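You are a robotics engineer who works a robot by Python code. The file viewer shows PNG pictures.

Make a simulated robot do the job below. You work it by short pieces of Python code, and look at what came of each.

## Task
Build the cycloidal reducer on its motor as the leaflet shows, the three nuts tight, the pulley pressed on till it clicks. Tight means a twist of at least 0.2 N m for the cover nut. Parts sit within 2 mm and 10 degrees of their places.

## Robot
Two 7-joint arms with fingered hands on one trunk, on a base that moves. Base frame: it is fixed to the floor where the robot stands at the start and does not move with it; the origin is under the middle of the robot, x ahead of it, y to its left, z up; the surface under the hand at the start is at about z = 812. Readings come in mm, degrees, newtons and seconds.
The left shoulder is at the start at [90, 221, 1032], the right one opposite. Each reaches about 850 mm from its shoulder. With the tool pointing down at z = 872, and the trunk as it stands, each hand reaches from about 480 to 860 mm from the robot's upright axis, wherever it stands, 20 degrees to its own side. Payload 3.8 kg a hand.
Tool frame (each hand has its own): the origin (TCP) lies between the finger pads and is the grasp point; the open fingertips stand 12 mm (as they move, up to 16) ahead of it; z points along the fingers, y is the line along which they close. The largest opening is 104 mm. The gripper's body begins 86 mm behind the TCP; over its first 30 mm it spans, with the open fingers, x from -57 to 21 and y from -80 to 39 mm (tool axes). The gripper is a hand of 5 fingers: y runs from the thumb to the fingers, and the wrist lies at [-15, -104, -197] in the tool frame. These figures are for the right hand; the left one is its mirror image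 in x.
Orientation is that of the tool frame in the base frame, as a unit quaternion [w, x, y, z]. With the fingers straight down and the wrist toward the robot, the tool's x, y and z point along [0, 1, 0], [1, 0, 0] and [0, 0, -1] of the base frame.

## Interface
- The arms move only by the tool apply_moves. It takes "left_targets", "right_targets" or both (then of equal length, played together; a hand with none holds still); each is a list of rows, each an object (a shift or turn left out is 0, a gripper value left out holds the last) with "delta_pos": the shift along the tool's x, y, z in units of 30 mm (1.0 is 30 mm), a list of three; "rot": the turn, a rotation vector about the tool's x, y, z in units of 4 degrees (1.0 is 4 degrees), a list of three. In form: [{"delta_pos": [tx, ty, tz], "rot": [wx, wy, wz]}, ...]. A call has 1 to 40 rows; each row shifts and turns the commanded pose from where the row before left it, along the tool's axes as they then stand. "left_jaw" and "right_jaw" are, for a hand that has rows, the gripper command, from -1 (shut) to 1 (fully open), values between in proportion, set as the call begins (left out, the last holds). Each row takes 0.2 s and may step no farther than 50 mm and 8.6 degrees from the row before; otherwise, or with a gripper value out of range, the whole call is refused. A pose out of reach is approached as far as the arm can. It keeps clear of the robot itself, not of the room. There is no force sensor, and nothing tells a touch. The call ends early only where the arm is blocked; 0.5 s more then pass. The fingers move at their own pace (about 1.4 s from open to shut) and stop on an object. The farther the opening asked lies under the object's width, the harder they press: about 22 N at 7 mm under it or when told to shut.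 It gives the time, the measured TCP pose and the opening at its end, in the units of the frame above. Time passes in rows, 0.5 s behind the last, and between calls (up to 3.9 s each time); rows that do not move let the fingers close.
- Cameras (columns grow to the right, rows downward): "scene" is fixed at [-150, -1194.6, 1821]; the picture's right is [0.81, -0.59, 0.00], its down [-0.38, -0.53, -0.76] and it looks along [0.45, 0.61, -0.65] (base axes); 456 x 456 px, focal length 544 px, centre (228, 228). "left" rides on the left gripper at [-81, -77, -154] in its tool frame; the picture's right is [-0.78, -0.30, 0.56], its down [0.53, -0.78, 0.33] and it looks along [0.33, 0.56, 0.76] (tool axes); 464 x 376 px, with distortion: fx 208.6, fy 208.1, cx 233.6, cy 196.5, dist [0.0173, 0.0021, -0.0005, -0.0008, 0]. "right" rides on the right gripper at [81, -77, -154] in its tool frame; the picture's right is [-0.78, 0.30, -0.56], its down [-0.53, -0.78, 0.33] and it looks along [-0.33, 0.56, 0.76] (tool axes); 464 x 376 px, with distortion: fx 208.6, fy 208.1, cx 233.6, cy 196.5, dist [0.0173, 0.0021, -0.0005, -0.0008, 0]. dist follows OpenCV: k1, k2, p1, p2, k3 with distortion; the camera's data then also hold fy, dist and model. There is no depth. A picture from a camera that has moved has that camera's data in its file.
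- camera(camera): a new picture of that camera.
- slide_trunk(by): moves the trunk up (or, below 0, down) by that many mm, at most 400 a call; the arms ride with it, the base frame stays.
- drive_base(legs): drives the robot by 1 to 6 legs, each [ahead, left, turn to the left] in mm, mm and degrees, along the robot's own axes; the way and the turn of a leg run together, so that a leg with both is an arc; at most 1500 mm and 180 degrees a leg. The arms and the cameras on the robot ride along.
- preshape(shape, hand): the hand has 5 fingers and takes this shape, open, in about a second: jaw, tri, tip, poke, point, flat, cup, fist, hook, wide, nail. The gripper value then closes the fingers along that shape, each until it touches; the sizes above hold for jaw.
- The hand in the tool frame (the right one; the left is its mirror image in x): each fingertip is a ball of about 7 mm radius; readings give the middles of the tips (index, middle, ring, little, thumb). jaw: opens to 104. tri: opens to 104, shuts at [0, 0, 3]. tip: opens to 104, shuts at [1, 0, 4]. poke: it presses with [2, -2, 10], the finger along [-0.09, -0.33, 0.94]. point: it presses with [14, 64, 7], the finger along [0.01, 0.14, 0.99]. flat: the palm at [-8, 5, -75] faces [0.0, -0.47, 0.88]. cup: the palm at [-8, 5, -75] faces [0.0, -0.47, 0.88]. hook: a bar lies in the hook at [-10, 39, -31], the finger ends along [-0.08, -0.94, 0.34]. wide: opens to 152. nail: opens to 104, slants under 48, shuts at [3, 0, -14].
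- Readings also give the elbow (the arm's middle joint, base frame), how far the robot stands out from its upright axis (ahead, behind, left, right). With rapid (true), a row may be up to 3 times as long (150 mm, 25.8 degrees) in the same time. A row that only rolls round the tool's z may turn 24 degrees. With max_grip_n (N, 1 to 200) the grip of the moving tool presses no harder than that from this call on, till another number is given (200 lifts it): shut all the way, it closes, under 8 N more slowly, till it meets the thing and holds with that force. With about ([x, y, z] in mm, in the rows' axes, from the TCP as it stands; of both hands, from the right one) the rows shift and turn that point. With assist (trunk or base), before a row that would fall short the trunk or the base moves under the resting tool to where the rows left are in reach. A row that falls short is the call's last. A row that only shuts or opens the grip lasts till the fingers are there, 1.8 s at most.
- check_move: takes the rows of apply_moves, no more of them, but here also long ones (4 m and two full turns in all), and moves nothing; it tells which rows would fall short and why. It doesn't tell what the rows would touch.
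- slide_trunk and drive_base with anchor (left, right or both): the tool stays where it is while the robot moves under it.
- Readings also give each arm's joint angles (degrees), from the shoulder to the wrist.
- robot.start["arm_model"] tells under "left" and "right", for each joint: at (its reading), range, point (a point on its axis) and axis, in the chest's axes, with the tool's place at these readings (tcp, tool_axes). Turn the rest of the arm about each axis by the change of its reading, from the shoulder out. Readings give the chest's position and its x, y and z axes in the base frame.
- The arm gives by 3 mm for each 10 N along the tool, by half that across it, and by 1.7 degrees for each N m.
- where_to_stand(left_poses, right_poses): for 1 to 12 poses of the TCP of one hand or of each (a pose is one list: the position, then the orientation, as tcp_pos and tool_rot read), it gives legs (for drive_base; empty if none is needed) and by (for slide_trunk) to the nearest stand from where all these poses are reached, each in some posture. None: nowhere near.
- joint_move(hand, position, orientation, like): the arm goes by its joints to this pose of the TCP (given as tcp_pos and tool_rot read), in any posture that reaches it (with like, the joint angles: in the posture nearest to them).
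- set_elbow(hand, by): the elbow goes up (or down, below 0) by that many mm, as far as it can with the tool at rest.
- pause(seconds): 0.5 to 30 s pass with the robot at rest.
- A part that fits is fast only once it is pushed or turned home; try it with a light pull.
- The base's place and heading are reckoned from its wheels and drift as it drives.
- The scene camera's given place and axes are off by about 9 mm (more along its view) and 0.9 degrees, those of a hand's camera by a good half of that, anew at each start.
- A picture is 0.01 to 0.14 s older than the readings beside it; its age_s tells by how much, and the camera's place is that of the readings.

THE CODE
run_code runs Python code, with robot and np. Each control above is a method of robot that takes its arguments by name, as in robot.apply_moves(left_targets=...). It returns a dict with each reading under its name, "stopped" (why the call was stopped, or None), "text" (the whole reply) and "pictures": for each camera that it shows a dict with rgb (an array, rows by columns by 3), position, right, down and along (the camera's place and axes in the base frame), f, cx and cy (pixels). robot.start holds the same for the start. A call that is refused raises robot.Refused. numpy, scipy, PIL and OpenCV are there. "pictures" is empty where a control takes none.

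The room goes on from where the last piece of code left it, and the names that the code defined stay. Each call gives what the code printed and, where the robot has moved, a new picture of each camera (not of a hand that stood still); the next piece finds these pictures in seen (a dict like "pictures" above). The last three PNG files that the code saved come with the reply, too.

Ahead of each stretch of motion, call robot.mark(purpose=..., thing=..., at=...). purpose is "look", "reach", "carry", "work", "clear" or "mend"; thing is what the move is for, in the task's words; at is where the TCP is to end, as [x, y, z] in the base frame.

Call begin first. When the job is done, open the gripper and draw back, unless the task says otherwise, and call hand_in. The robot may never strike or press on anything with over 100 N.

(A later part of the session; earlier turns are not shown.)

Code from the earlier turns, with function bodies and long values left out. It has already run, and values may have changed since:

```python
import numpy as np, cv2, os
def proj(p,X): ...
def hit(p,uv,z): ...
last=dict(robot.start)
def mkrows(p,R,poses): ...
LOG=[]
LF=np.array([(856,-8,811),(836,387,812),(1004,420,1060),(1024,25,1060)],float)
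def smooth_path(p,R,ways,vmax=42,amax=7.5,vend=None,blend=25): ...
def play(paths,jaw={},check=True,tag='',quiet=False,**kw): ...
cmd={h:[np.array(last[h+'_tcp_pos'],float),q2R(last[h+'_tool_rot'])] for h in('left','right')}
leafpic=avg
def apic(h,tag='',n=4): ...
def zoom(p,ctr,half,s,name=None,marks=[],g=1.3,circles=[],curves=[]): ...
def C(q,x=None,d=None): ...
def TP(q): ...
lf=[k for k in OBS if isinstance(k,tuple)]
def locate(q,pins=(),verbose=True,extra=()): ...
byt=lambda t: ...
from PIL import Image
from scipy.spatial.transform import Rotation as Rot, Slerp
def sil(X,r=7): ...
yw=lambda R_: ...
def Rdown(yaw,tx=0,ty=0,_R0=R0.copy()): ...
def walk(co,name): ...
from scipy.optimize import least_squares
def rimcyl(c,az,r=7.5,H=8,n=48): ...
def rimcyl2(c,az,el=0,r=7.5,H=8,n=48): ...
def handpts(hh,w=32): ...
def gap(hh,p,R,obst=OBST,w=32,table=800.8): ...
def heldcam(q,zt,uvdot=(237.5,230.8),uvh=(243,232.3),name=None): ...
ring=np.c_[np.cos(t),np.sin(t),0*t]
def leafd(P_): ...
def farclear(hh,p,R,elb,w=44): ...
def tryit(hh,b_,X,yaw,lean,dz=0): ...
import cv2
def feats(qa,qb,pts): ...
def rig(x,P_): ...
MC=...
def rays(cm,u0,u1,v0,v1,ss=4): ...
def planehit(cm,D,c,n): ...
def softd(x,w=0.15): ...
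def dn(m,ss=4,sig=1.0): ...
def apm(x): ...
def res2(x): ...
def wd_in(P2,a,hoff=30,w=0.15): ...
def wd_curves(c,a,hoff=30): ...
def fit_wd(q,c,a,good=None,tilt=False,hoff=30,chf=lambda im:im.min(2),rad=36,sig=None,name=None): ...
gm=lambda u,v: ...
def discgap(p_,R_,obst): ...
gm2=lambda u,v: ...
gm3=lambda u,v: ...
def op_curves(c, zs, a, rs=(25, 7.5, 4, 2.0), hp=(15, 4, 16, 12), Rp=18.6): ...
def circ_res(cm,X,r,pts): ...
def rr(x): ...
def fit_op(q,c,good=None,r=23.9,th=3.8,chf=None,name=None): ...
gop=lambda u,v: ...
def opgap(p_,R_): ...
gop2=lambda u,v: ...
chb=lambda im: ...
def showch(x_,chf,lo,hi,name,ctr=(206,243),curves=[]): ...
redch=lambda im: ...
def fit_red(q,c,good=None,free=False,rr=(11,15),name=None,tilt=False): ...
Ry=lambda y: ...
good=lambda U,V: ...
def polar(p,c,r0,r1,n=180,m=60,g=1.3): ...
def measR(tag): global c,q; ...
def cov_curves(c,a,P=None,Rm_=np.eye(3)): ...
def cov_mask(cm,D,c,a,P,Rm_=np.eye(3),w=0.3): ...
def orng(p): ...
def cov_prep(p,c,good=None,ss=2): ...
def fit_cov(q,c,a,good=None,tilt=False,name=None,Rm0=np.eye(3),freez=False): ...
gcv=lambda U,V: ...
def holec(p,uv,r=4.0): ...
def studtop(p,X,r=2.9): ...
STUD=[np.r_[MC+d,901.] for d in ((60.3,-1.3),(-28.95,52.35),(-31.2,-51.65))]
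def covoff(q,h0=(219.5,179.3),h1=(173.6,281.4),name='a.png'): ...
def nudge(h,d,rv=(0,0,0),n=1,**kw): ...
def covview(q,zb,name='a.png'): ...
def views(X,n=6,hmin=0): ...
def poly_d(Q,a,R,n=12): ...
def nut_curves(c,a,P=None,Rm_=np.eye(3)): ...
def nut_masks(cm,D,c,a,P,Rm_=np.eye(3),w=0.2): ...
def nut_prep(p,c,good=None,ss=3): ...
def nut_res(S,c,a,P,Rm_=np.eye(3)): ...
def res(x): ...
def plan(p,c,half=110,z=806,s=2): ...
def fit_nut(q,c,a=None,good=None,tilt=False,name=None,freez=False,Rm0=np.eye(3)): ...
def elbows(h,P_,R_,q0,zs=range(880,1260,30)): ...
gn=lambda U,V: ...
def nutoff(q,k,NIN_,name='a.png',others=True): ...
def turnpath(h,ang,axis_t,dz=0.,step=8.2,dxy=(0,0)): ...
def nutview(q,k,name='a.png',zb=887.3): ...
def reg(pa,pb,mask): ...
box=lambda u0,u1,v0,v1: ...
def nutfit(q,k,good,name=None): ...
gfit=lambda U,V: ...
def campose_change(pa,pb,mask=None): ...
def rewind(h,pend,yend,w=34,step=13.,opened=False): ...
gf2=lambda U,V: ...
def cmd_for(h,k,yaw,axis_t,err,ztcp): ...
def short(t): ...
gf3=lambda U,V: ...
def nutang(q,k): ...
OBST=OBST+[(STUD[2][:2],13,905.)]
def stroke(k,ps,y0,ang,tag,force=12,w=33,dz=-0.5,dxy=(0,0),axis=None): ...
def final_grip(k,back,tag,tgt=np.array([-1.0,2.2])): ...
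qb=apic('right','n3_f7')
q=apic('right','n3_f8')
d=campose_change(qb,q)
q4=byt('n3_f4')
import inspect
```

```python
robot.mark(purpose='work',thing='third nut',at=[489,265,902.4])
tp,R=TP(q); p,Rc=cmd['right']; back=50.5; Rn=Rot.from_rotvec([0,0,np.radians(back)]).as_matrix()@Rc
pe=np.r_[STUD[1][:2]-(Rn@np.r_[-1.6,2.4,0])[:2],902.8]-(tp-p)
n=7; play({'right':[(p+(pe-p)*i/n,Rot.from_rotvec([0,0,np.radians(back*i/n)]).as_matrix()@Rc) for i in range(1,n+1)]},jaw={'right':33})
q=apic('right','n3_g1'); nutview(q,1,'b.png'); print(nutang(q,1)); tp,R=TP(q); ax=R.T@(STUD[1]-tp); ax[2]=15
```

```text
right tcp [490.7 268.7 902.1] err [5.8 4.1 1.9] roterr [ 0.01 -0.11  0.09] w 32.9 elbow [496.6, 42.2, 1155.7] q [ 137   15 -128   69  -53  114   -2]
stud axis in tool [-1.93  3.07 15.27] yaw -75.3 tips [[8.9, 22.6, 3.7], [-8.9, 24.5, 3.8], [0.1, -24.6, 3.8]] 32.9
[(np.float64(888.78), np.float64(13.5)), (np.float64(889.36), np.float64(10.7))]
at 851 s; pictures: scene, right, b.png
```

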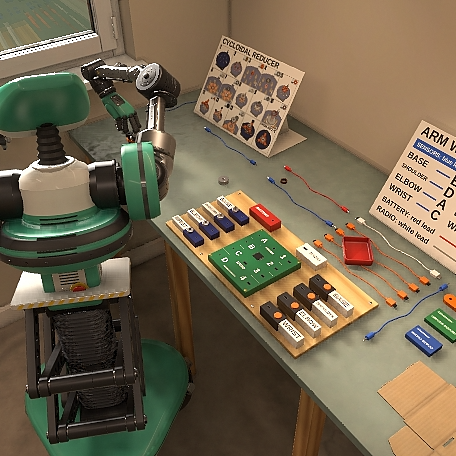

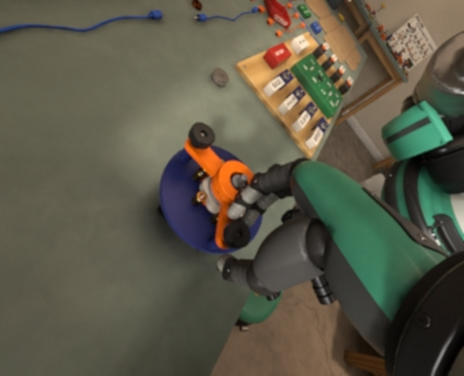

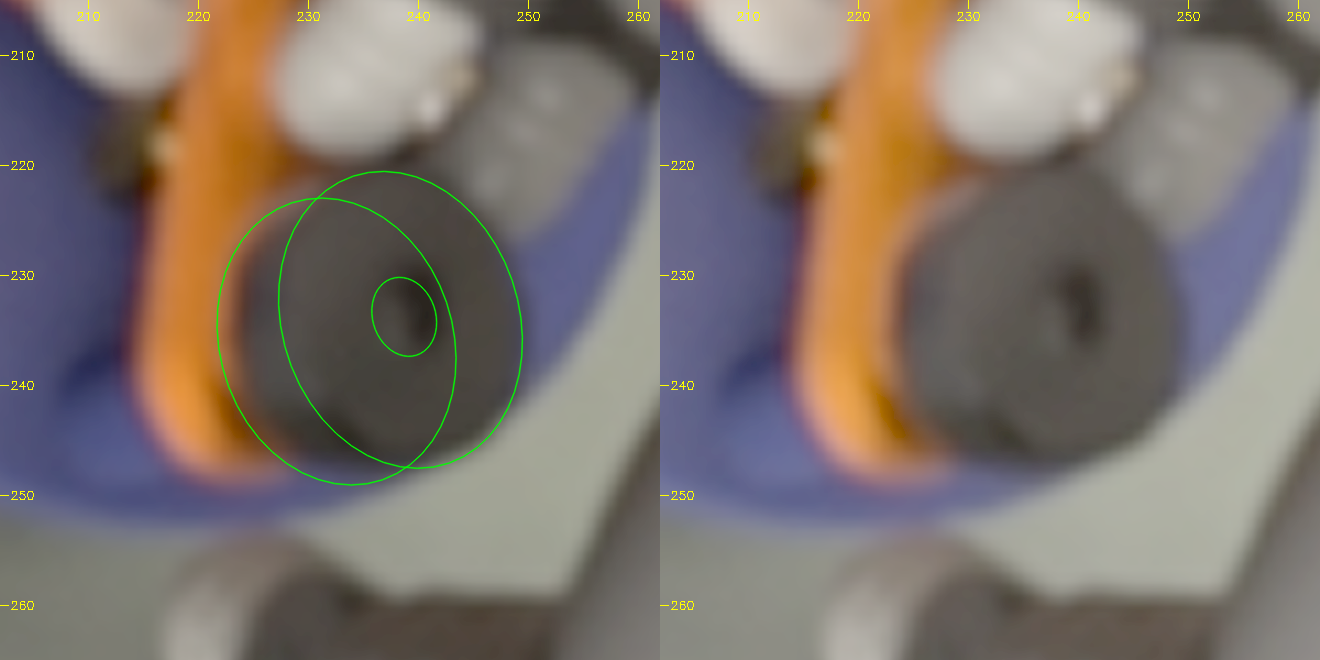

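```python
play({'right':[tuple(cmd['right'])]},jaw={'right':0},check=False,max_grip_n=200)
play({'right':turnpath('right',-30,ax,step=6)})
qa=apic('right','n3_g2'); nutview(qa,1); print(nutang(qa,1))
```

```text
right tcp [490.8 267.9 901.7] err [5.9 3.3 1.5] roterr [ 0.01 -0.11  0.09] w 19.0 elbow [496.6, 42.2, 1155.7] q [ 137   15 -128   69  -53  114   -2]
right tcp [492.9 265.4 900.7] err [6.5 1.8 0.5] roterr [-0.4  -0.41  0.33] w 15.7 elbow [506.5, 46.4, 1141.9] q [ 133   16 -129   60  -40  115   21]
stud axis in tool [-4.39  2.65 14.48] yaw -105.1 tips [[9.3, 14.1, 3.5], [-8.8, 18.9, 4.1], [-6.4, -15.2, 1.8]] 15.7
[(np.float64(887.94), np.float64(12.8)), (np.float64(888.16), np.float64(13.7))]
at 854 s; pictures: scene, right, a.png
```

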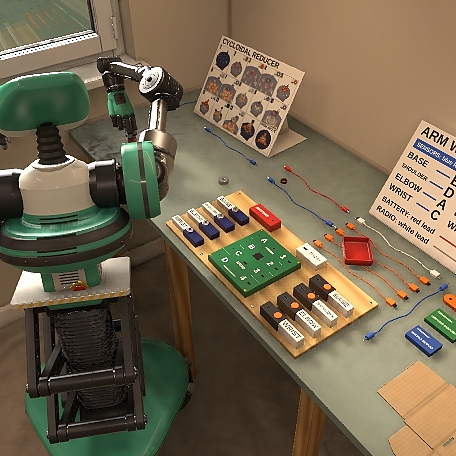

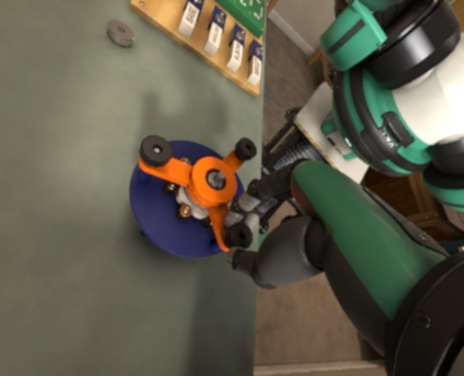

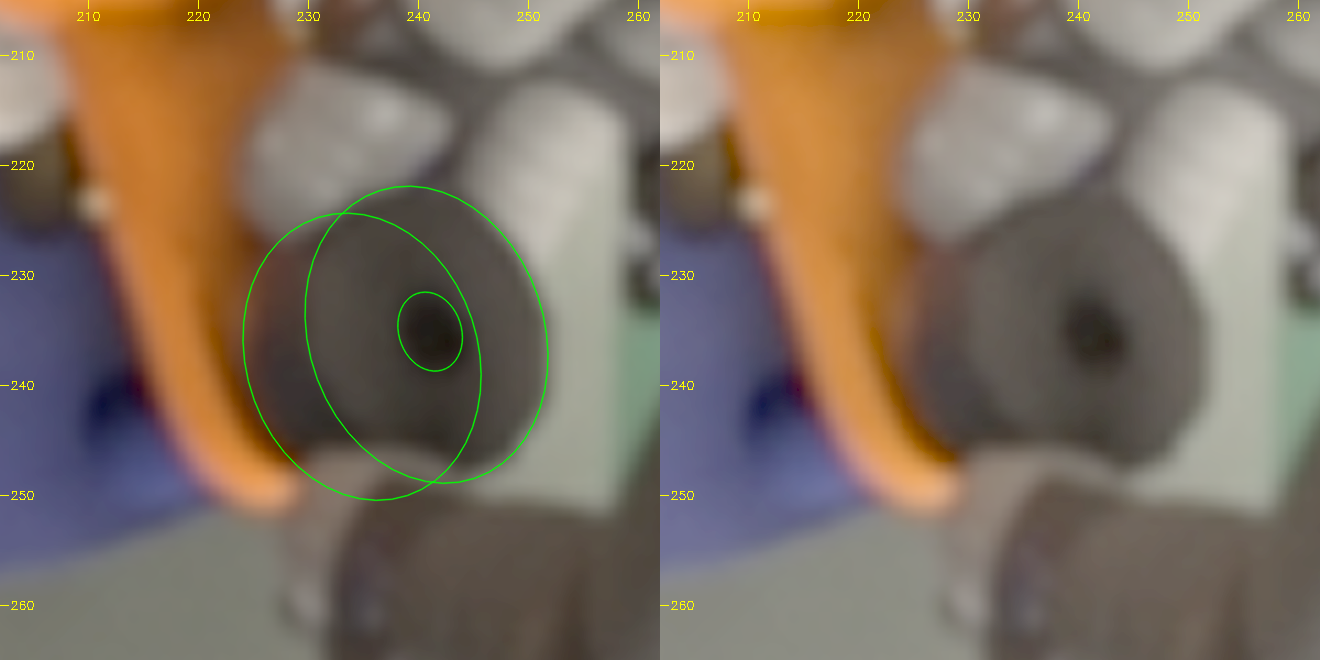

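```python
play({'right':turnpath('right',-7,np.array([-5,-9,15.]),step=3.5)})
qb=apic('right','n3_g3'); nutview(qb,1); print(nutang(qb,1))
robot.mark(purpose='clear',thing='third nut',at=[491,266,902])
play({'right':[tuple(cmd['right'])]},jaw={'right':38},check=False)
q=apic('right','n3_g4'); nutview(q,1,'b.png'); d=campose_change(qb,q); print(nutang(q,1)); print('twist',-d[5]/1.7, 'tool shift',TP(q)[1].T@d[:3])
```

```text
right tcp [491.9 266.3 901.8] err [6.7 3.  1.6] roterr [-0.31 -0.4   0.94] w 16.6 elbow [506.7, 41.7, 1141.0] q [ 133   17 -129   59  -37  114   27]
stud axis in tool [-2.67  3.12 14.62] yaw -111.5 tips [[9.8, 13.9, 4.0], [-8.8, 18.9, 4.1], [-2.8, -14.4, 2.2]] 16.6
[(np.float64(888.11), np.float64(7.6)), (np.float64(888.34), np.float64(8.1))]
right tcp [490.9 267.6 902.7] err [5.7 4.3 2.5] roterr [ 0.09 -0.13  0.35] w 38.5 elbow [508.4, 39.5, 1138.5] q [ 133   17 -129   59  -36  113   27]
stud axis in tool [-0.42  3.17 15.38] yaw -112.2 tips [[9.5, 26.2, 4.2], [-9.5, 26.0, 3.7], [-0.5, -26.1, 2.7]] 38.5
n 88 hand moved [-1.71  0.88  1.48] turned [ 0.418  0.388 -0.722] med 0.179
[(np.float64(887.97), np.float64(9.0)), (np.float64(888.05), np.float64(10.9))]
twist 0.42478655718869607 tool shift [-1.90960981 -0.17388726 -1.47869486]
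at 856 s; pictures: scene, right, a.png, b.png
```

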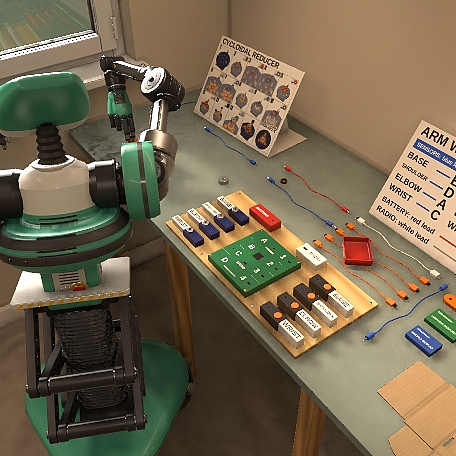

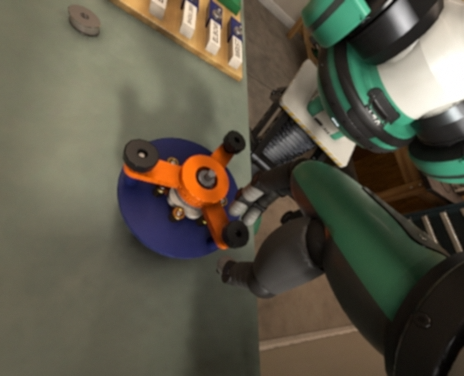

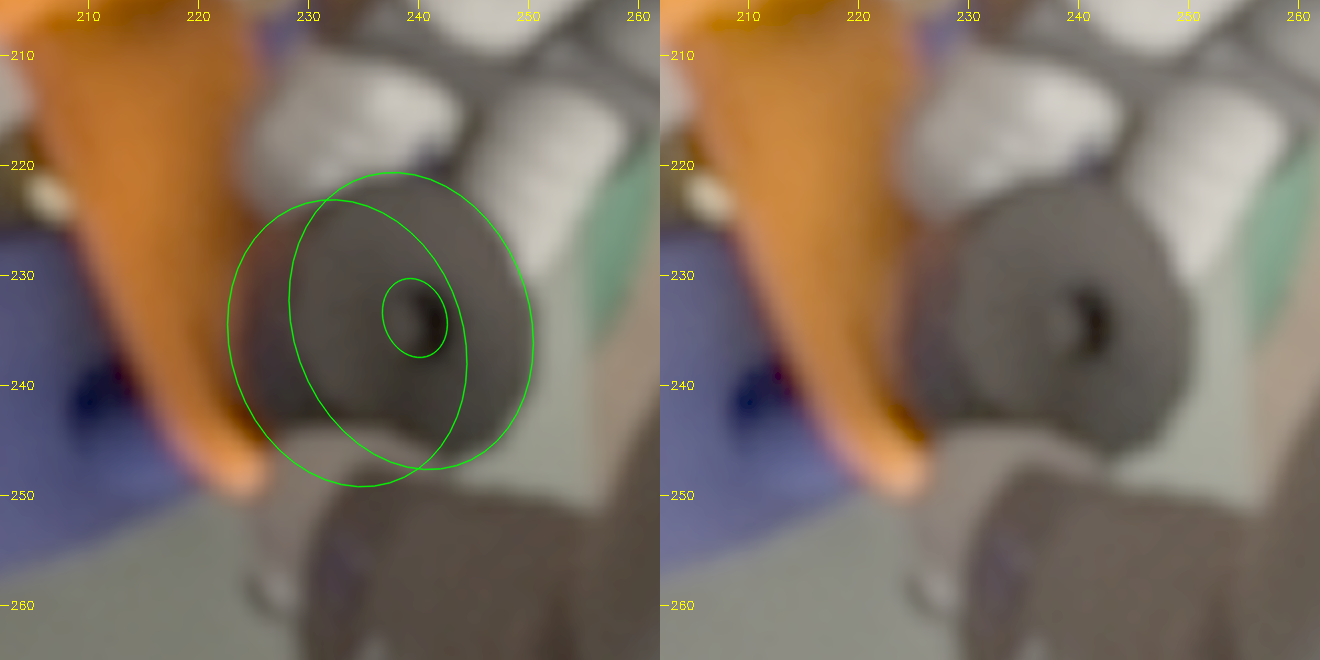

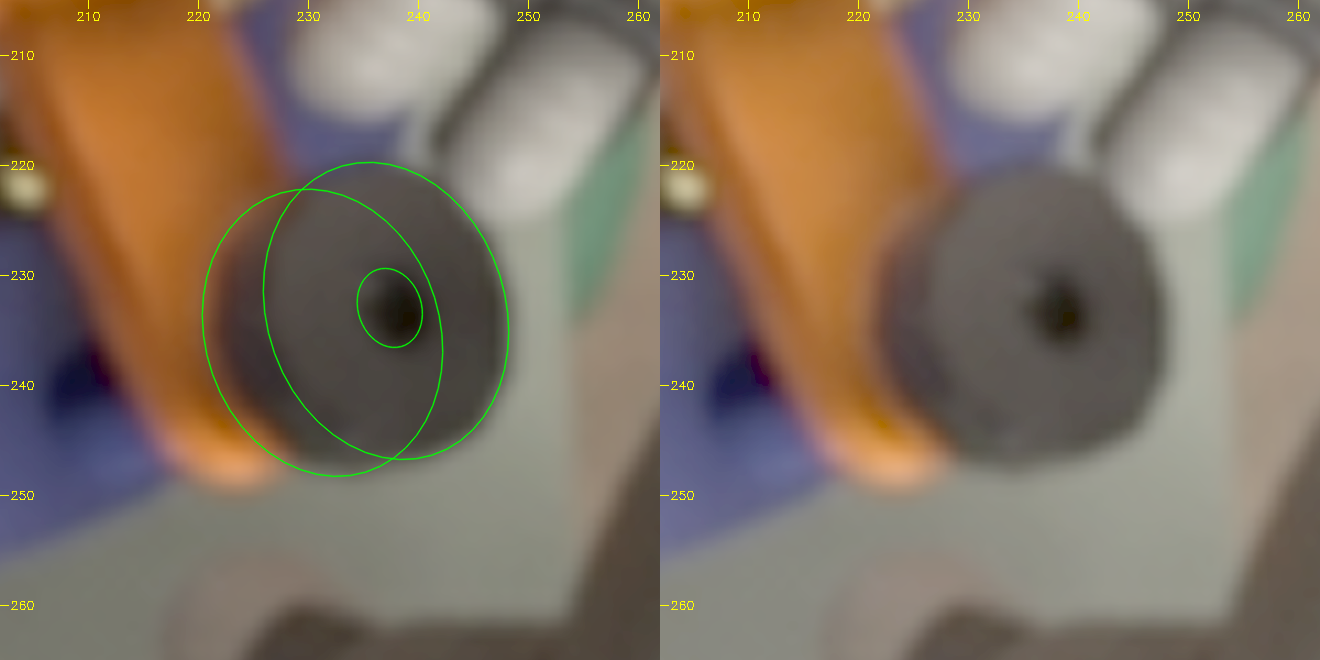

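```python
PU=np.array([668,-28,808.])
c=[]
for p_ in LOG:
    try:
        cm=C(p_); dd=PU-cm['position']; 
        if dd@cm['along']<=0: continue
        u,v=proj(cm,PU)
        if 15<u<450 and 15<v<360: c.append((np.linalg.norm(dd),p_['i'],p_['tag'],round(u),round(v),np.degrees(np.arcsin(-dd[2]/np.linalg.norm(dd))).round(0),p_['hand']))
    except Exception as e: pass
c.sort()
for x in c[:16]: print(x)
ims=[zoom(LOG[x[1]],PU,26,6,g=1.6) for x in c[:12]]
Image.fromarray(np.vstack([np.hstack(ims[i*4:i*4+4]) for i in range(3)])).save('a.png')
```

```text
(np.float64(159.00278679768894), 39, 'n7', 205, 31, np.float64(10.0), 'left')
(np.float64(159.17115470107188), 41, 'n9', 201, 39, np.float64(10.0), 'left')
(np.float64(159.47182916103046), 40, 'n8', 201, 38, np.float64(10.0), 'left')
(np.float64(163.39388672943838), 38, 'n6', 243, 26, np.float64(19.0), 'left')
(np.float64(168.47271264482654), 70, 'r3g', 293, 236, np.float64(68.0), 'left')
(np.float64(169.23071839714856), 44, 'r1bg', 436, 210, np.float64(72.0), 'left')
(np.float64(169.3094713080141), 45, 'r1bh', 435, 210, np.float64(72.0), 'left')
(np.float64(170.2990998008533), 272, 'n2_4', 143, 223, np.float64(72.0), 'right')
(np.float64(170.70302107887233), 273, 'n2_5', 143, 223, np.float64(72.0), 'right')
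(np.float64(170.98639914535286), 71, 'r3h', 293, 234, np.float64(68.0), 'left')
(np.float64(181.6039279918333), 271, 'n2_3', 137, 229, np.float64(74.0), 'right')
(np.float64(182.04009678813202), 46, 't2', 431, 216, np.float64(73.0), 'left')
(np.float64(192.86692831105276), 32, 'e5', 338, 144, np.float64(56.0), 'left')
(np.float64(194.3009233408927), 43, 't1', 435, 224, np.float64(74.0), 'left')
(np.float64(194.31764252954338), 174, 'w5', 220, 163, np.float64(45.0), 'right')
(np.float64(194.94303038809022), 172, 'w3', 220, 164, np.float64(45.0), 'right')
at 856 s; pictures: a.png
```

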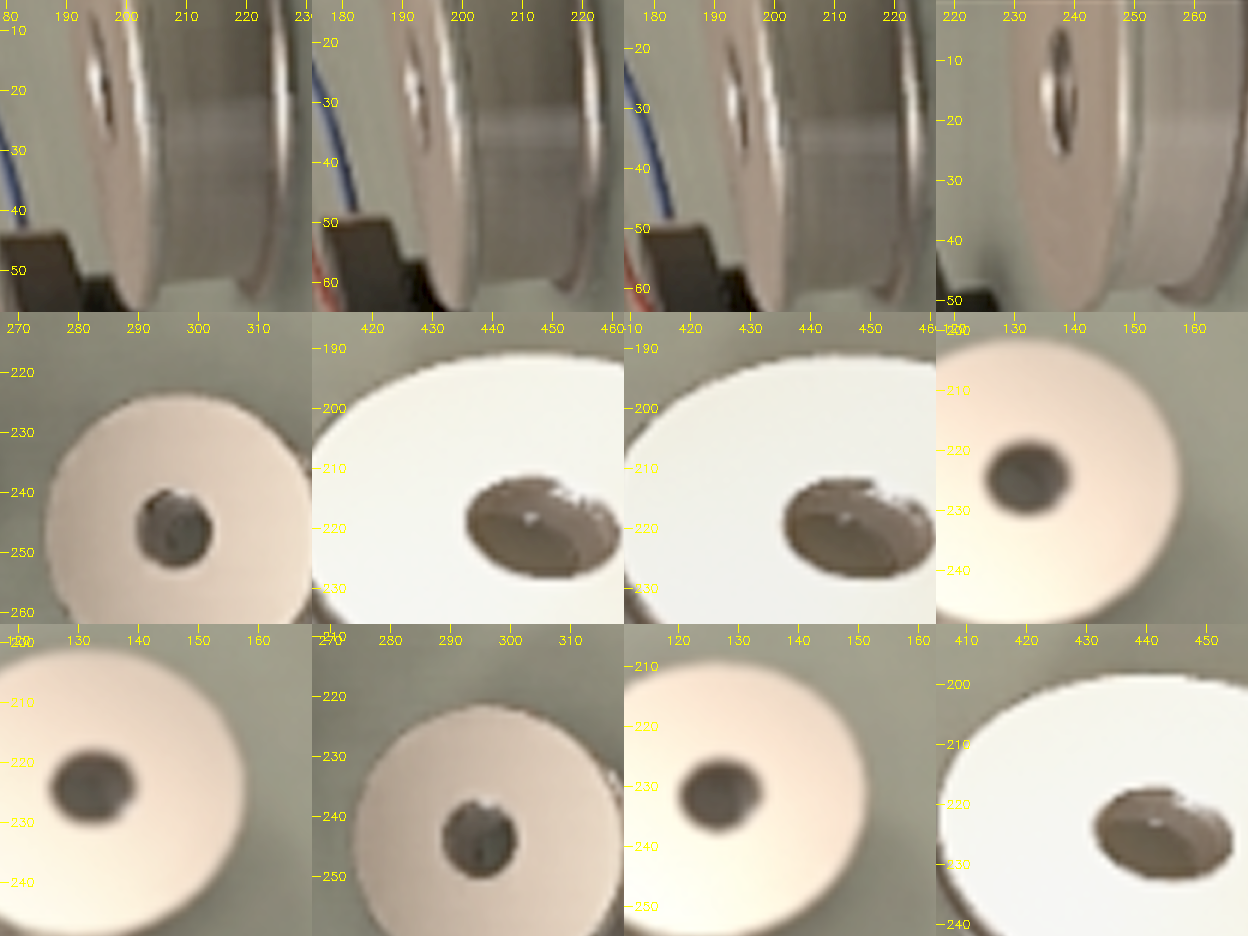

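```python
from scipy.ndimage import map_coordinates
def radial_edges(p_,X,r,span,sign,n=48,thr=6):
    cm=C(p_); g=cv2.GaussianBlur(p_['rgb'].astype(np.float32)[...,0],(0,0),0.6); out=[]
    for a in np.linspace(0,2*np.pi,n,endpoint=False):
        rr=np.linspace(r-span,r+span,41); P_=X+rr[:,None]*np.r_[np.cos(a),np.sin(a),0]; uv=np.array(proj(cm,P_))
        if uv.min()<2 or uv[:,0].max()>461 or uv[:,1].max()>373: continue
        v=map_coordinates(g,[uv[:,1],uv[:,0]],order=3,mode='nearest'); dv=sign*np.gradient(v,rr); i=np.argmax(dv)
        if 0<i<40 and dv[i]>thr: out.append(uv[i])
    return np.array(out)
def fit_pulley(ps,x0,span=(3,2)):
    x=np.array(x0,float)
    for it in range(3):
        E=[(p_,radial_edges(p_,x[:3],x[3],span[0] if it==0 else 1.5,-1),radial_edges(p_,x[:3],x[4],span[1] if it==0 else 1.2,+1)) for p_ in ps]
        def res(x):
            r=[]
            for p_,eo,eh in E:
                cm=C(p_)
                for e,rad in ((eo,x[3]),(eh,x[4])):
                    if len(e): r+= [np.linalg.norm(hit(cm,u,x[2])[:2]-x[:2])-rad for u in e]
            return np.array(r)
        o=least_squares(res,x,loss='soft_l1',f_scale=0.3); x=o.x
    print(x.round(2),len(o.fun),np.median(np.abs(o.fun)).round(2)); return x
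ps=[LOG[i] for i in (272,273,271,174,172)]
h0=hit(C(LOG[272]),(132,224.7),814.6); print(h0)
x=fit_pulley(ps,np.r_[h0,18,4.7])
ims=[zoom(LOG[i],x[:3],36,5,g=1.4,curves=[x[:3]+x[3]*ring,x[:3]+x[4]*ring,np.r_[x[:2],800.6]+x[3]*ring]) for i in (272,271,174,70,39,32)]
Image.fromarray(np.vstack([np.hstack(ims[i*3:i*3+3]) for i in range(2)])).save('a.png')
import glob; print(glob.glob('*.png'))
```

```text
[659.4221568  -25.08941003 814.6       ]
[659.55 -25.16 815.12  16.62   4.43] 399 0.15
['t.png', 'a.png', 'c.png', 'b.png']
at 856 s; pictures: a.png
```

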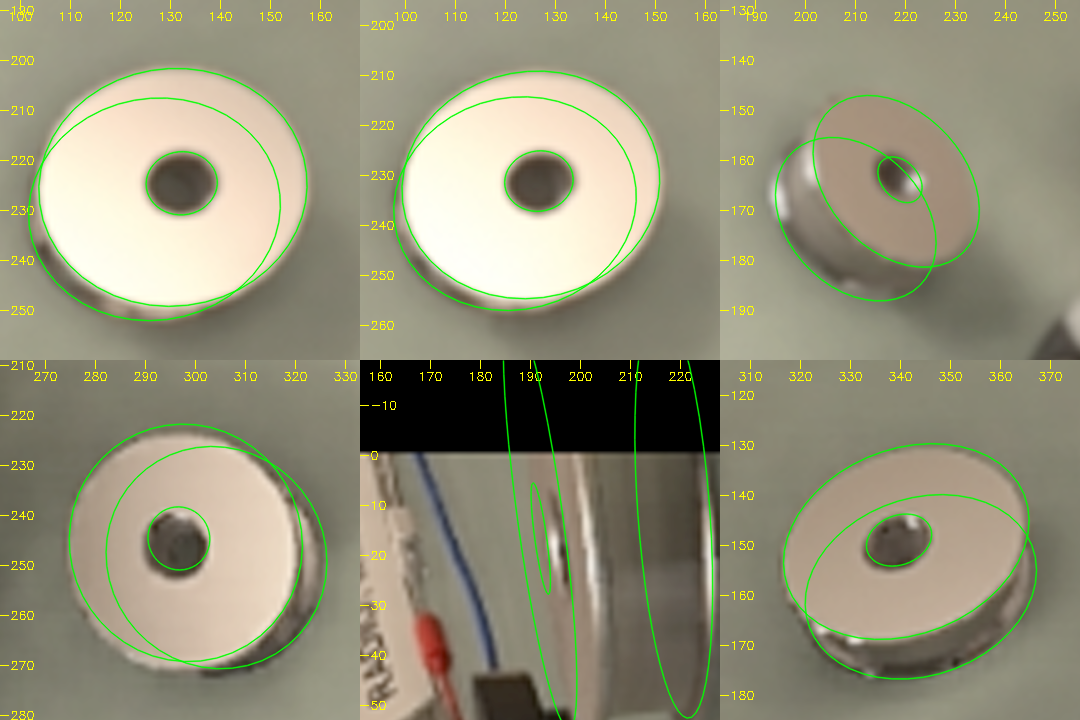

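```python
PUL=np.array([659.55,-25.16,814.8])
LC=np.array([880,200,880.])
c=[]
for p_ in LOG:
    try:
        cm=C(p_); dd=LC-cm['position']
        if dd@cm['along']<=0: continue
        u,v=proj(cm,LC)
        if 15<u<450 and 15<v<360: c.append((round(np.linalg.norm(dd)),p_['i'],p_['tag'],round(u),round(v),p_['hand']))
    except Exception as e: pass
c.sort()
print(c[:20])
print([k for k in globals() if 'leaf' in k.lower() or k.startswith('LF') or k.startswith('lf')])
Image.fromarray(np.vstack([np.hstack([LOG[c[i*3+j][1]]['rgb'] for j in range(3)]) for i in range(2)])).save('a.png')
```

```text
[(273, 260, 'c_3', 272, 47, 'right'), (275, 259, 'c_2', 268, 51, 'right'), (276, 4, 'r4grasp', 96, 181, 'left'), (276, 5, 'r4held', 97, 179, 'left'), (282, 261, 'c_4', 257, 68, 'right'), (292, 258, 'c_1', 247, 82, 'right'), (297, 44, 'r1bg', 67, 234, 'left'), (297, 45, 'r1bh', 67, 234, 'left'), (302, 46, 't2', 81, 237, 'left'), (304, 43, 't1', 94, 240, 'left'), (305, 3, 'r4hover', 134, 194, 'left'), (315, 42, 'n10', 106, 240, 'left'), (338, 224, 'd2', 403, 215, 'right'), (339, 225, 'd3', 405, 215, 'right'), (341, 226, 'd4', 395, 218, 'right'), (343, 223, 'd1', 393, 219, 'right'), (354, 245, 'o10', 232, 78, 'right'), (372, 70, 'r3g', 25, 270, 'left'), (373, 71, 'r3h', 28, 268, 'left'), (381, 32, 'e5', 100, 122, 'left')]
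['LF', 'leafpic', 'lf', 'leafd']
at 856 s; pictures: a.png
```

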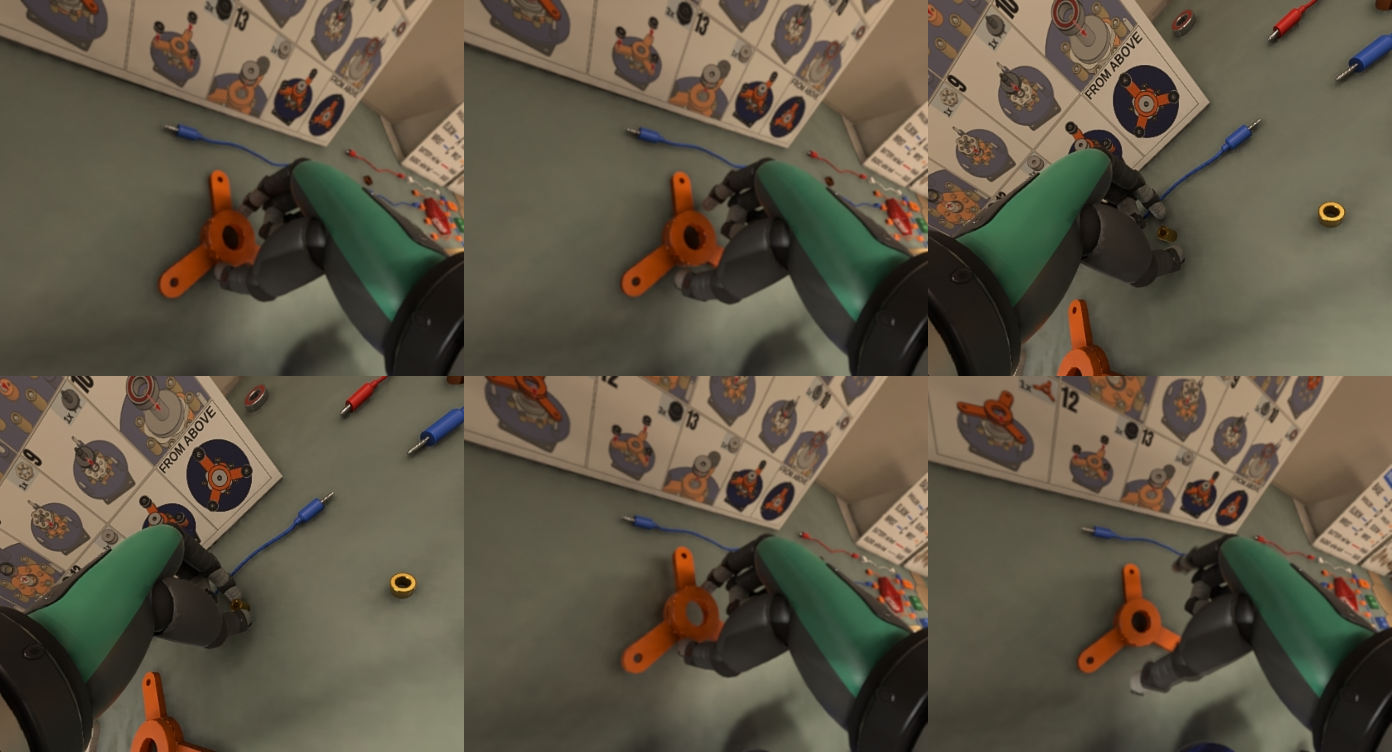

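```python
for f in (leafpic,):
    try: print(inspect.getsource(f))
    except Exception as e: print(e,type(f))
print(type(LF),type(lf),type(leafd))
print(LF if not callable(LF) and np.size(LF)<50 else '')
```

```text
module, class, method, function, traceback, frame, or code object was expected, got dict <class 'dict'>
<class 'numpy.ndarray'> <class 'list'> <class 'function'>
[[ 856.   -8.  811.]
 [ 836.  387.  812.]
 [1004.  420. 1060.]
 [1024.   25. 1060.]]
at 856 s; pictures: none, as the robot has not moved
```

```python
def leafrect(p_,u0,u1,v0,v1,s=4):
    cm=C(p_); U,V=np.meshgrid(np.linspace(u0,u1,int(400*(u1-u0)*s)),np.linspace(v1,v0,int(300*(v1-v0)*s)))
    X=LF[1]+U[...,None]*(LF[0]-LF[1])+V[...,None]*(LF[2]-LF[1])
    uv=np.array(proj(cm,X.reshape(-1,3))).reshape(*U.shape,2).astype(np.float32)
    im=cv2.remap(p_['rgb'],uv[...,0],uv[...,1],cv2.INTER_CUBIC); return (255*np.clip(im/170.,0,1)**(1/1.3)).astype(np.uint8)
Image.fromarray(np.vstack([leafrect(LOG[i],0.35,1.02,-0.03,0.3,s=4.5) for i in (259,44,42)])).save('a.png')
```

```text
at 856 s; pictures: a.png
```

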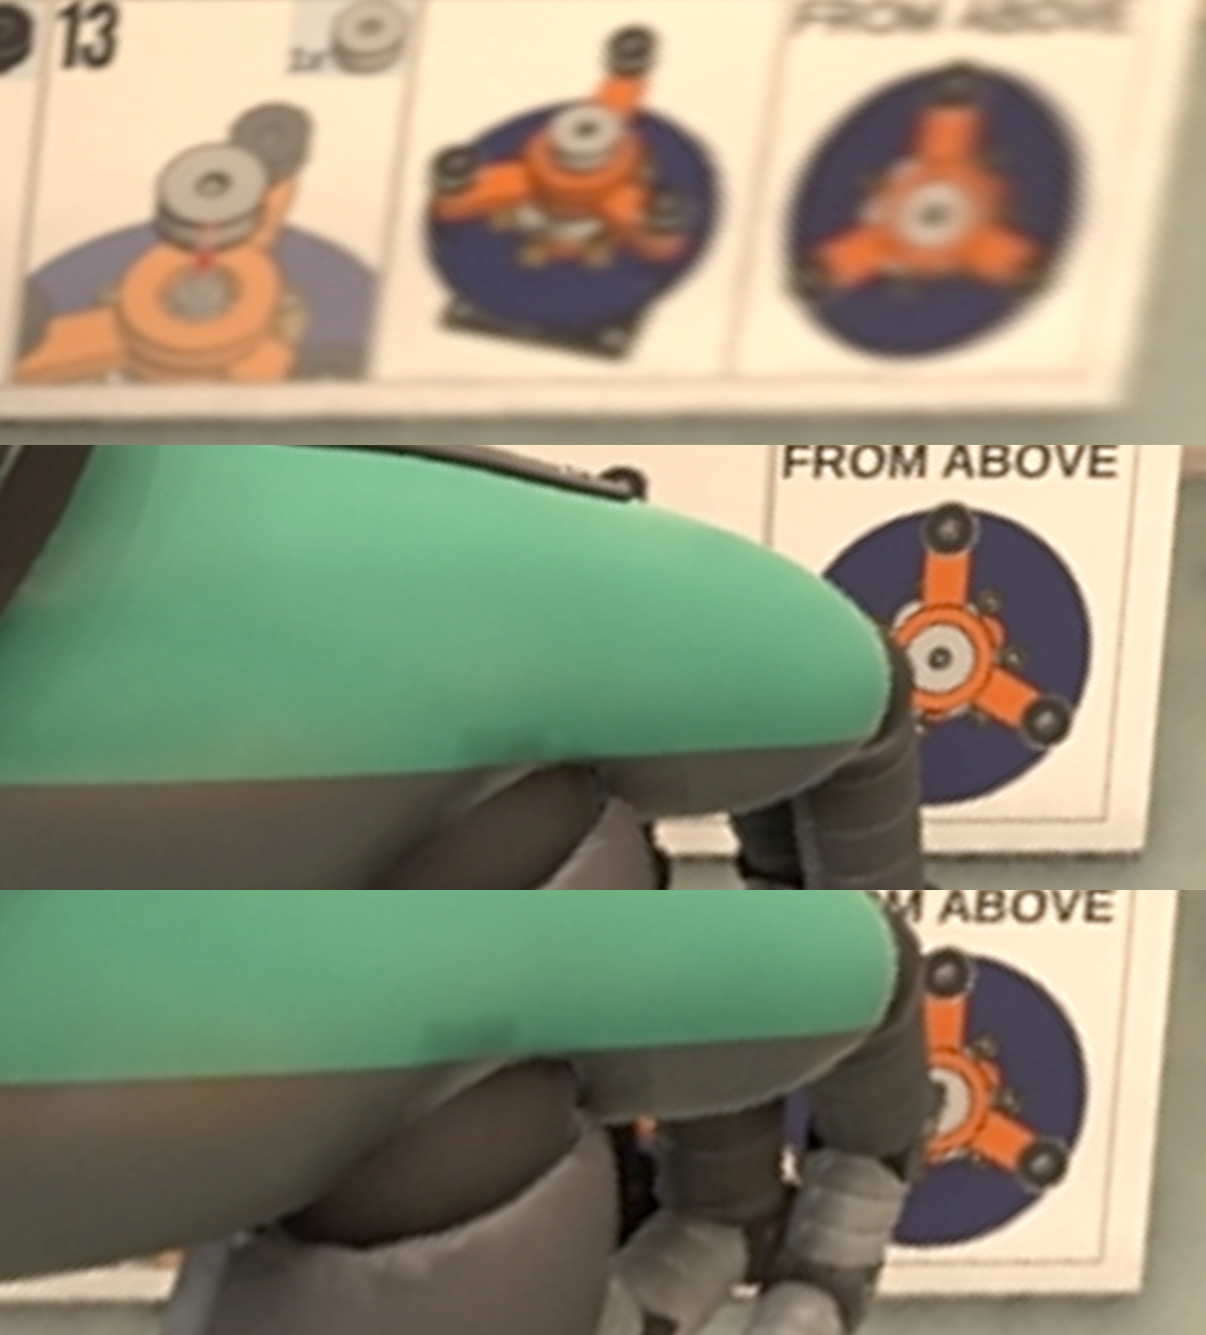

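```python
tags=['n3_g4','n3_f8','n3_f5','n3_s5o','n3_s5','n1_7d','n1_6a','n1_5','n2_49','n2_40','n2_45','n3_s4']
SH=np.r_[MC+[-0.5,0],907.]
ims=[]
for t in tags:
    p_=byt(t); 
    if 'd' not in p_: locate(p_,verbose=False)
    ims.append(zoom(p_,SH-[0,0,5],17,10,g=1.6,curves=[SH+4*ring,np.r_[MC,897]+11.5*ring]))
Image.fromarray(np.vstack([np.hstack(ims[i*4:i*4+4]) for i in range(3)])).save('a.png')
ims=[zoom(byt(t),SH-[0,0,5],17,10,g=1.6) for t in tags]
Image.fromarray(np.vstack([np.hstack(ims[i*4:i*4+4]) for i in range(3)])).save('b.png')
```

```text
at 856 s; pictures: a.png, b.png
```

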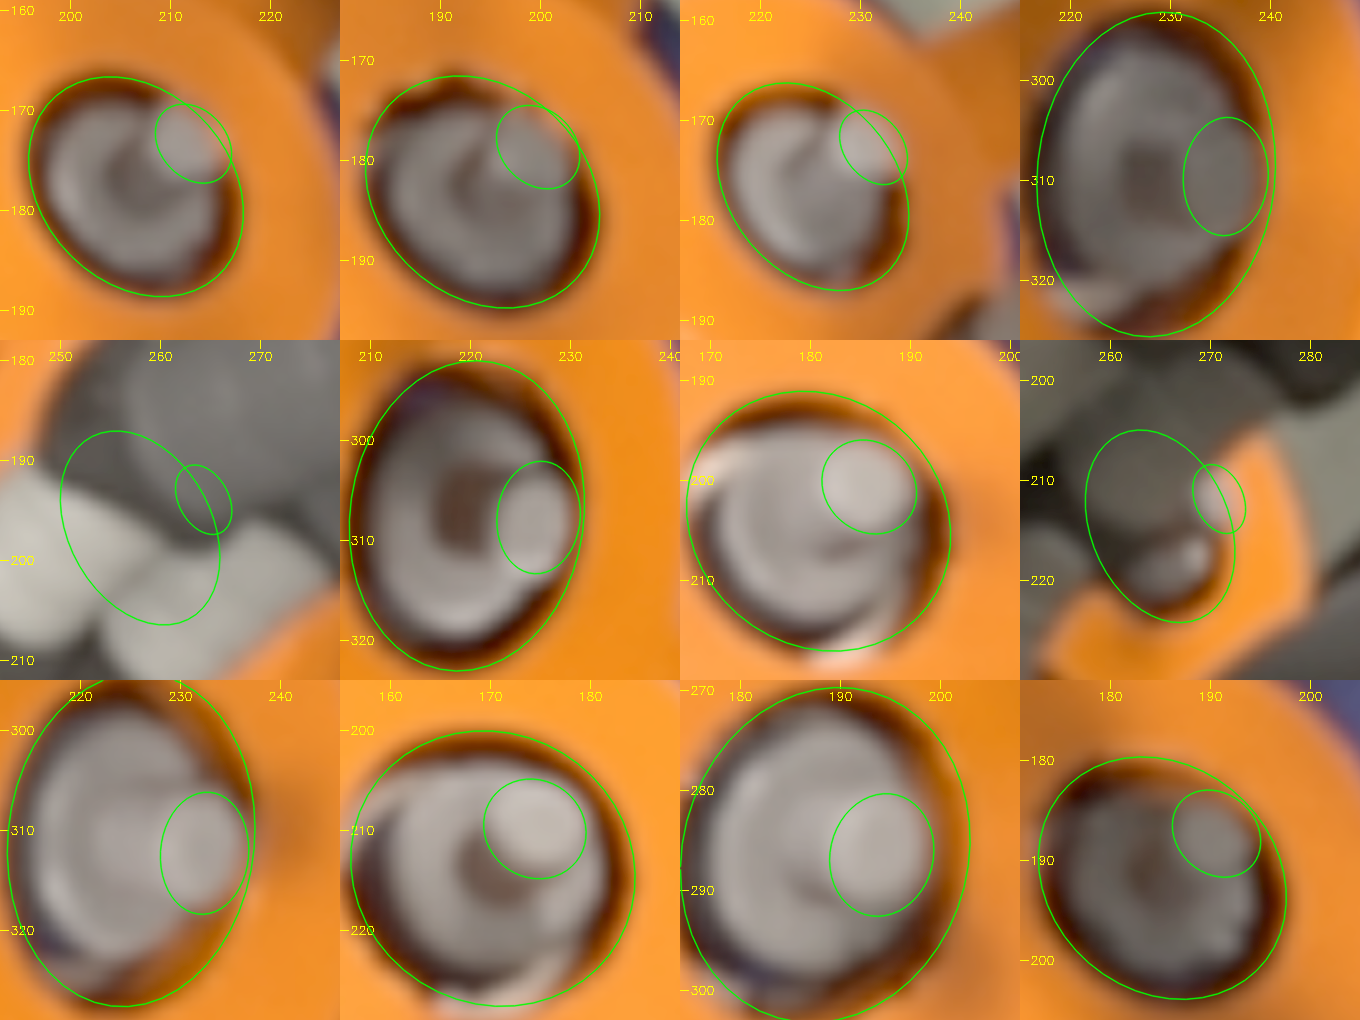

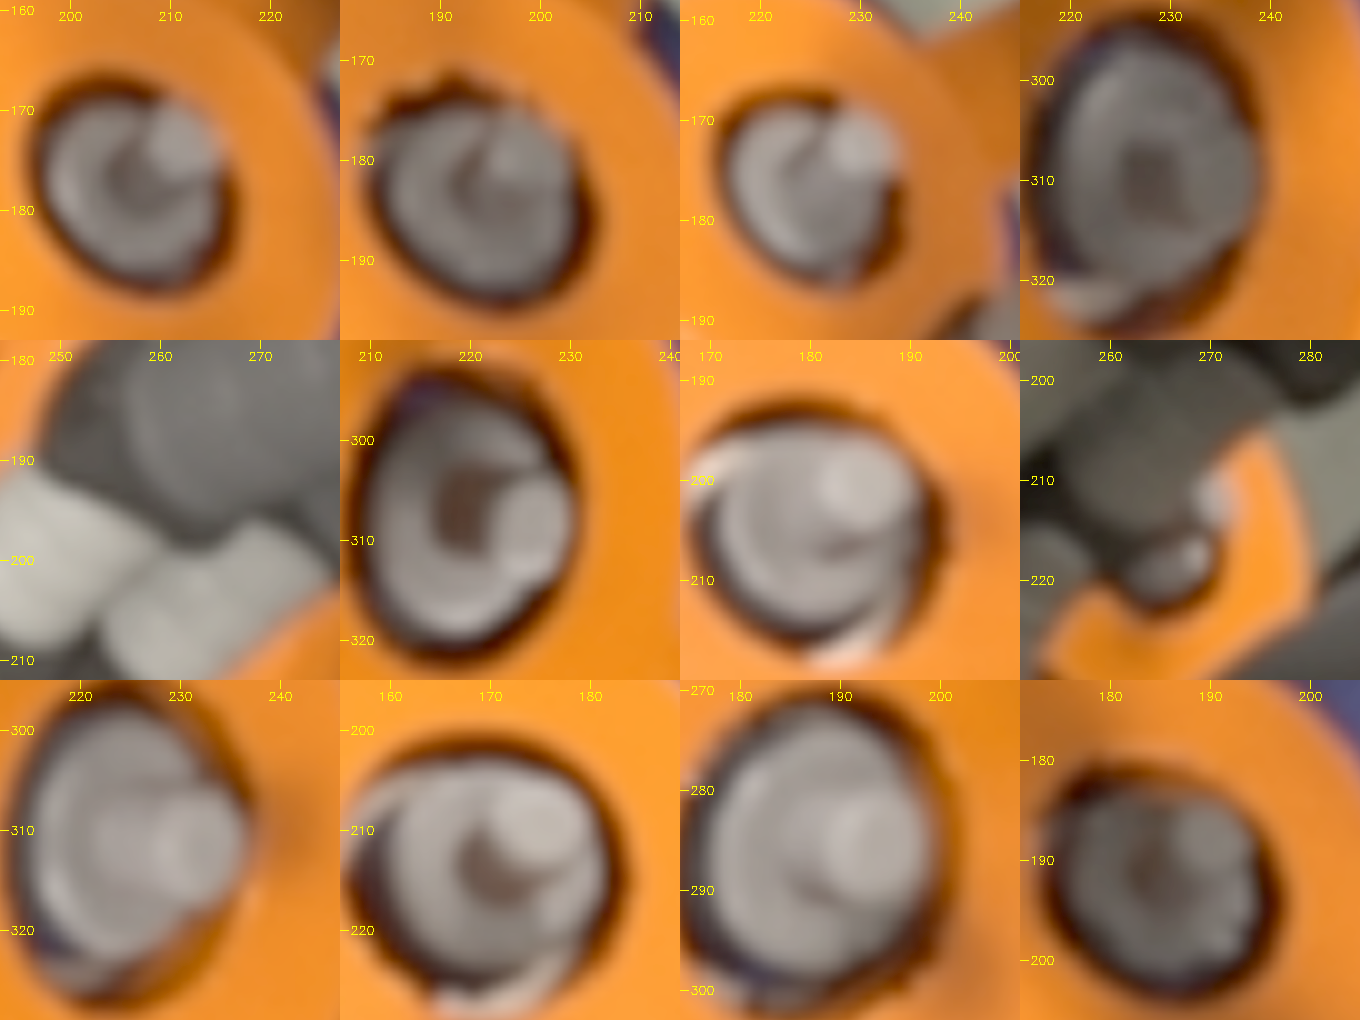

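```python
obs={'n3_g4':(187,143),'n3_f8':(191,146),'n3_f5':(182,143),'n3_s5o':(201,177),'n1_6a':(184,145),'n2_49':(205,172),'n2_40':(197,143),'n2_45':(197,173),'n3_s4':(194,153),'n1_7d':(194,184)}
OB=[]
for t,xy in obs.items():
    cm=C(byt(t)); c_=proj(cm,SH-[0,0,5]); OB.append((cm,np.array([round(c_[0]-17),round(c_[1]-17)])+np.array(xy)/10))
o=least_squares(lambda x:np.concatenate([proj(cm,x)-u for cm,u in OB]),SH,loss='soft_l1',f_scale=.3); print(o.x.round(2),o.fun.round(1)); SHT=o.x.copy()
OBST2=[o_ for o_ in OBST if np.linalg.norm(o_[0][:2]-[668,-28])>5]+[(np.r_[STUD[1][:2]],13,905.)]
for y_ in (-120,-100,-80,-60,-40,-20,0):
    Rn=Rdown(y_); pe=np.r_[SHT[:2]-(Rn@np.r_[-0.5,2,0])[:2],910.5]
    print(y_,[round(gap('right',pe,Rn,[o_ for o_ in OBST2 if np.linalg.norm(o_[0][:2]-MC)>5],w=w_),1) for w_ in (28,46)])
```

```text
[517.24 211.4  906.58] [ 0.2  0.1  0.3  0.2  0.7  0.4  0.4 -0.1  0.3  0.  -0.3 -0.4 -0.1  0.7  0.5 -0.1 -0.1  0.2 -0.  -0.7]
-120 [np.float64(17.4), np.float64(10.2)]
-100 [np.float64(16.0), np.float64(9.2)]
-80 [np.float64(16.5), np.float64(9.7)]
-60 [np.float64(14.1), np.float64(6.1)]
-40 [np.float64(16.6), np.float64(9.9)]
-20 [np.float64(15.7), np.float64(8.7)]
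0 [np.float64(17.7), np.float64(10.5)]
at 856 s; pictures: none, as the robot has not moved
```

```python
RP=Rdown(-80); p,Rc=cmd['right']; e_=np.array([4.,2.5,1.8])
pg=np.r_[PUL[:2]-(RP@np.r_[-0.3,1.5,0])[:2],814.3]
ways=[(p+[0,0,36],Rc,16),(np.array([590,90,935.]),Rdown(-92)),(pg+[0,0,75]-e_,RP),(pg+[0,0,30]-e_,RP,20)]
path=smooth_path(p,Rc,ways,blend=22); print(len(path))
print([round(gap('right',a+e_,b,OBST2,w=50),1) for a,b in path])
t=robot.check_move(right_targets=mkrows(p,Rc,path))['text']; print(t)
for e in elbows('right',pg,RP,np.array(last['right_joint angles'])): print(e)
```

```text
13
[np.float64(10.5), np.float64(22.2), np.float64(20.6), np.float64(21.3), np.float64(20.2), np.float64(32.8), np.float64(62.5), np.float64(87.7), np.float64(98.5), np.float64(85.2), np.float64(66.8), np.float64(48.3), np.float64(30.0)]
right hand would fall short: row 8, 9, 10, 11 (row 8: joint 3, 6 at its end (1 is at the shoulder); short by 5.0 mm and 0.0 degrees; another posture of the arm reaches the last pose; with assist the robot looks for a place from which the rows are in reach)
right fingertips at the last pose, as now bent (base frame): [[675.0, -46.0, 841.0], [657.0, -50.0, 841.0], [635.0, -19.0, 902.0], [625.0, -21.0, 908.0], [657.0, 4.0, 842.0]]
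at 856 s; pictures: scene
```

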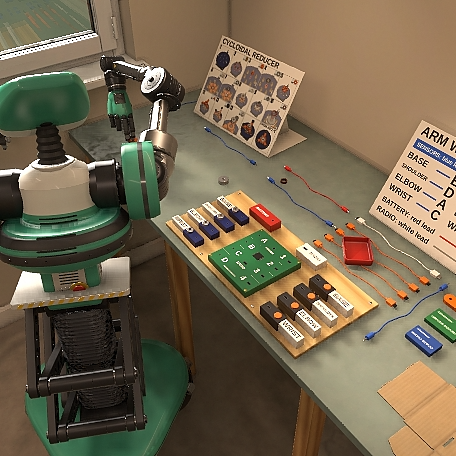

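```python
for yk in (-120,-100,-80,-60,-40,-20,0):
    for zm in (935,915):
        RP=Rdown(yk); pg=np.r_[PUL[:2]-(RP@np.r_[-0.3,1.5,0])[:2],814.3]
        ways=[(p+[0,0,33],Rc,16),(np.array([590,110,zm*1.]),Rdown(-112+(yk+112)*.55)),(pg+[-3,8,60]-e_,RP),(pg+[0,0,30]-e_,RP,20),(pg-e_,RP,20)]
        path=smooth_path(p,Rc,ways,blend=22)
        t=robot.check_move(right_targets=mkrows(p,Rc,path))['text']; print(yk,zm,len(path),round(min(gap('right',a+e_,b,OBST2,w=50) for a,b in path[:-2]),1),short(t)[:150])
for t in ('n2_3','n2_5','n1_1','n1_3'): print(t,TP(byt(t))[0].round(),round(yw(TP(byt(t))[1])))
```

```text
-120 935 13 11.1 right hand would fall short: row 9, 10 (row 9: joint 3, 6 at its end (1 is at the shoulder); short by 37.0 mm and 1.0 degrees; another posture of the 
-120 915 13 5.5 right hand would fall short: row 9, 10 (row 9: joint 3, 6 at its end (1 is at the shoulder); short by 21.0 mm and 0.0 degrees; another posture of the 
-100 935 13 11.1 right hand would fall short: row 8, 9, 10 (row 8: joint 3, 6 at its end (1 is at the shoulder); short by 9.0 mm and 0.0 degrees; another posture of th
-100 915 13 5.6 right hand would fall short: row 9, 10 (row 9: joint 3, 6 at its end (1 is at the shoulder); short by 31.0 mm and 1.0 degrees; another posture of the 
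-80 935 13 11.1 right hand would fall short: row 8, 9, 10 (row 8: joint 3, 6 at its end (1 is at the shoulder); short by 9.0 mm and 1.0 degrees; another posture of th
-80 915 13 5.4 right hand would fall short: row 9, 10 (row 9: joint 3, 6 at its end (1 is at the shoulder); short by 34.0 mm and 3.0 degrees; another posture of the 
-60 935 13 11.1 right hand would fall short: row 9, 10 (row 9: joint 3, 6 at its end (1 is at the shoulder); short by 42.0 mm and 6.0 degrees; another posture of the 
-60 915 13 5.7 right hand would fall short: row 9, 10 (row 9: joint 3, 6 at its end (1 is at the shoulder); short by 31.0 mm and 5.0 degrees; another posture of the 
-40 935 15 10.8 right hand would fall short: row 10, 11, 12 (row 10: joint 1, 3, 6 at its end (1 is at the shoulder); short by 13.0 mm and 2.0 degrees; another postur
-40 915 15 9.5 right hand would fall short: row 10, 11, 12 (row 10: joint 3, 6 at its end (1 is at the shoulder); short by 6.0 mm and 1.0 degrees; another posture of
-20 935 18 10.6 right hand would fall short: row 13, 14, 15 (row 13: joint 1, 3, 6 at its end (1 is at the shoulder); short by 28.0 mm and 7.0 degrees; another postur
-20 915 18 10.6 right hand would fall short: row 13, 14, 15 (row 13: joint 1, 3, 6 at its end (1 is at the shoulder); short by 20.0 mm and 5.0 degrees; another postur
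0 935 20 11.0 right hand would fall short: row 14, 15, 16, 17 (row 14: joint 1, 6 at its end (1 is at the shoulder); short by 12.0 mm and 4.0 degrees; another postu
0 915 20 11.0 right hand would fall short: row 14, 15, 16, 17 (row 14: joint 1, 6 at its end (1 is at the shoulder); short by 5.0 mm and 1.0 degrees; another postur
n2_3 [725. -83. 828.] 25
n2_5 [722. -84. 816.] 25
n1_1 [492. -17. 851.] -83
n1_3 [492. -19. 816.] -83
at 856 s; pictures: scene
```

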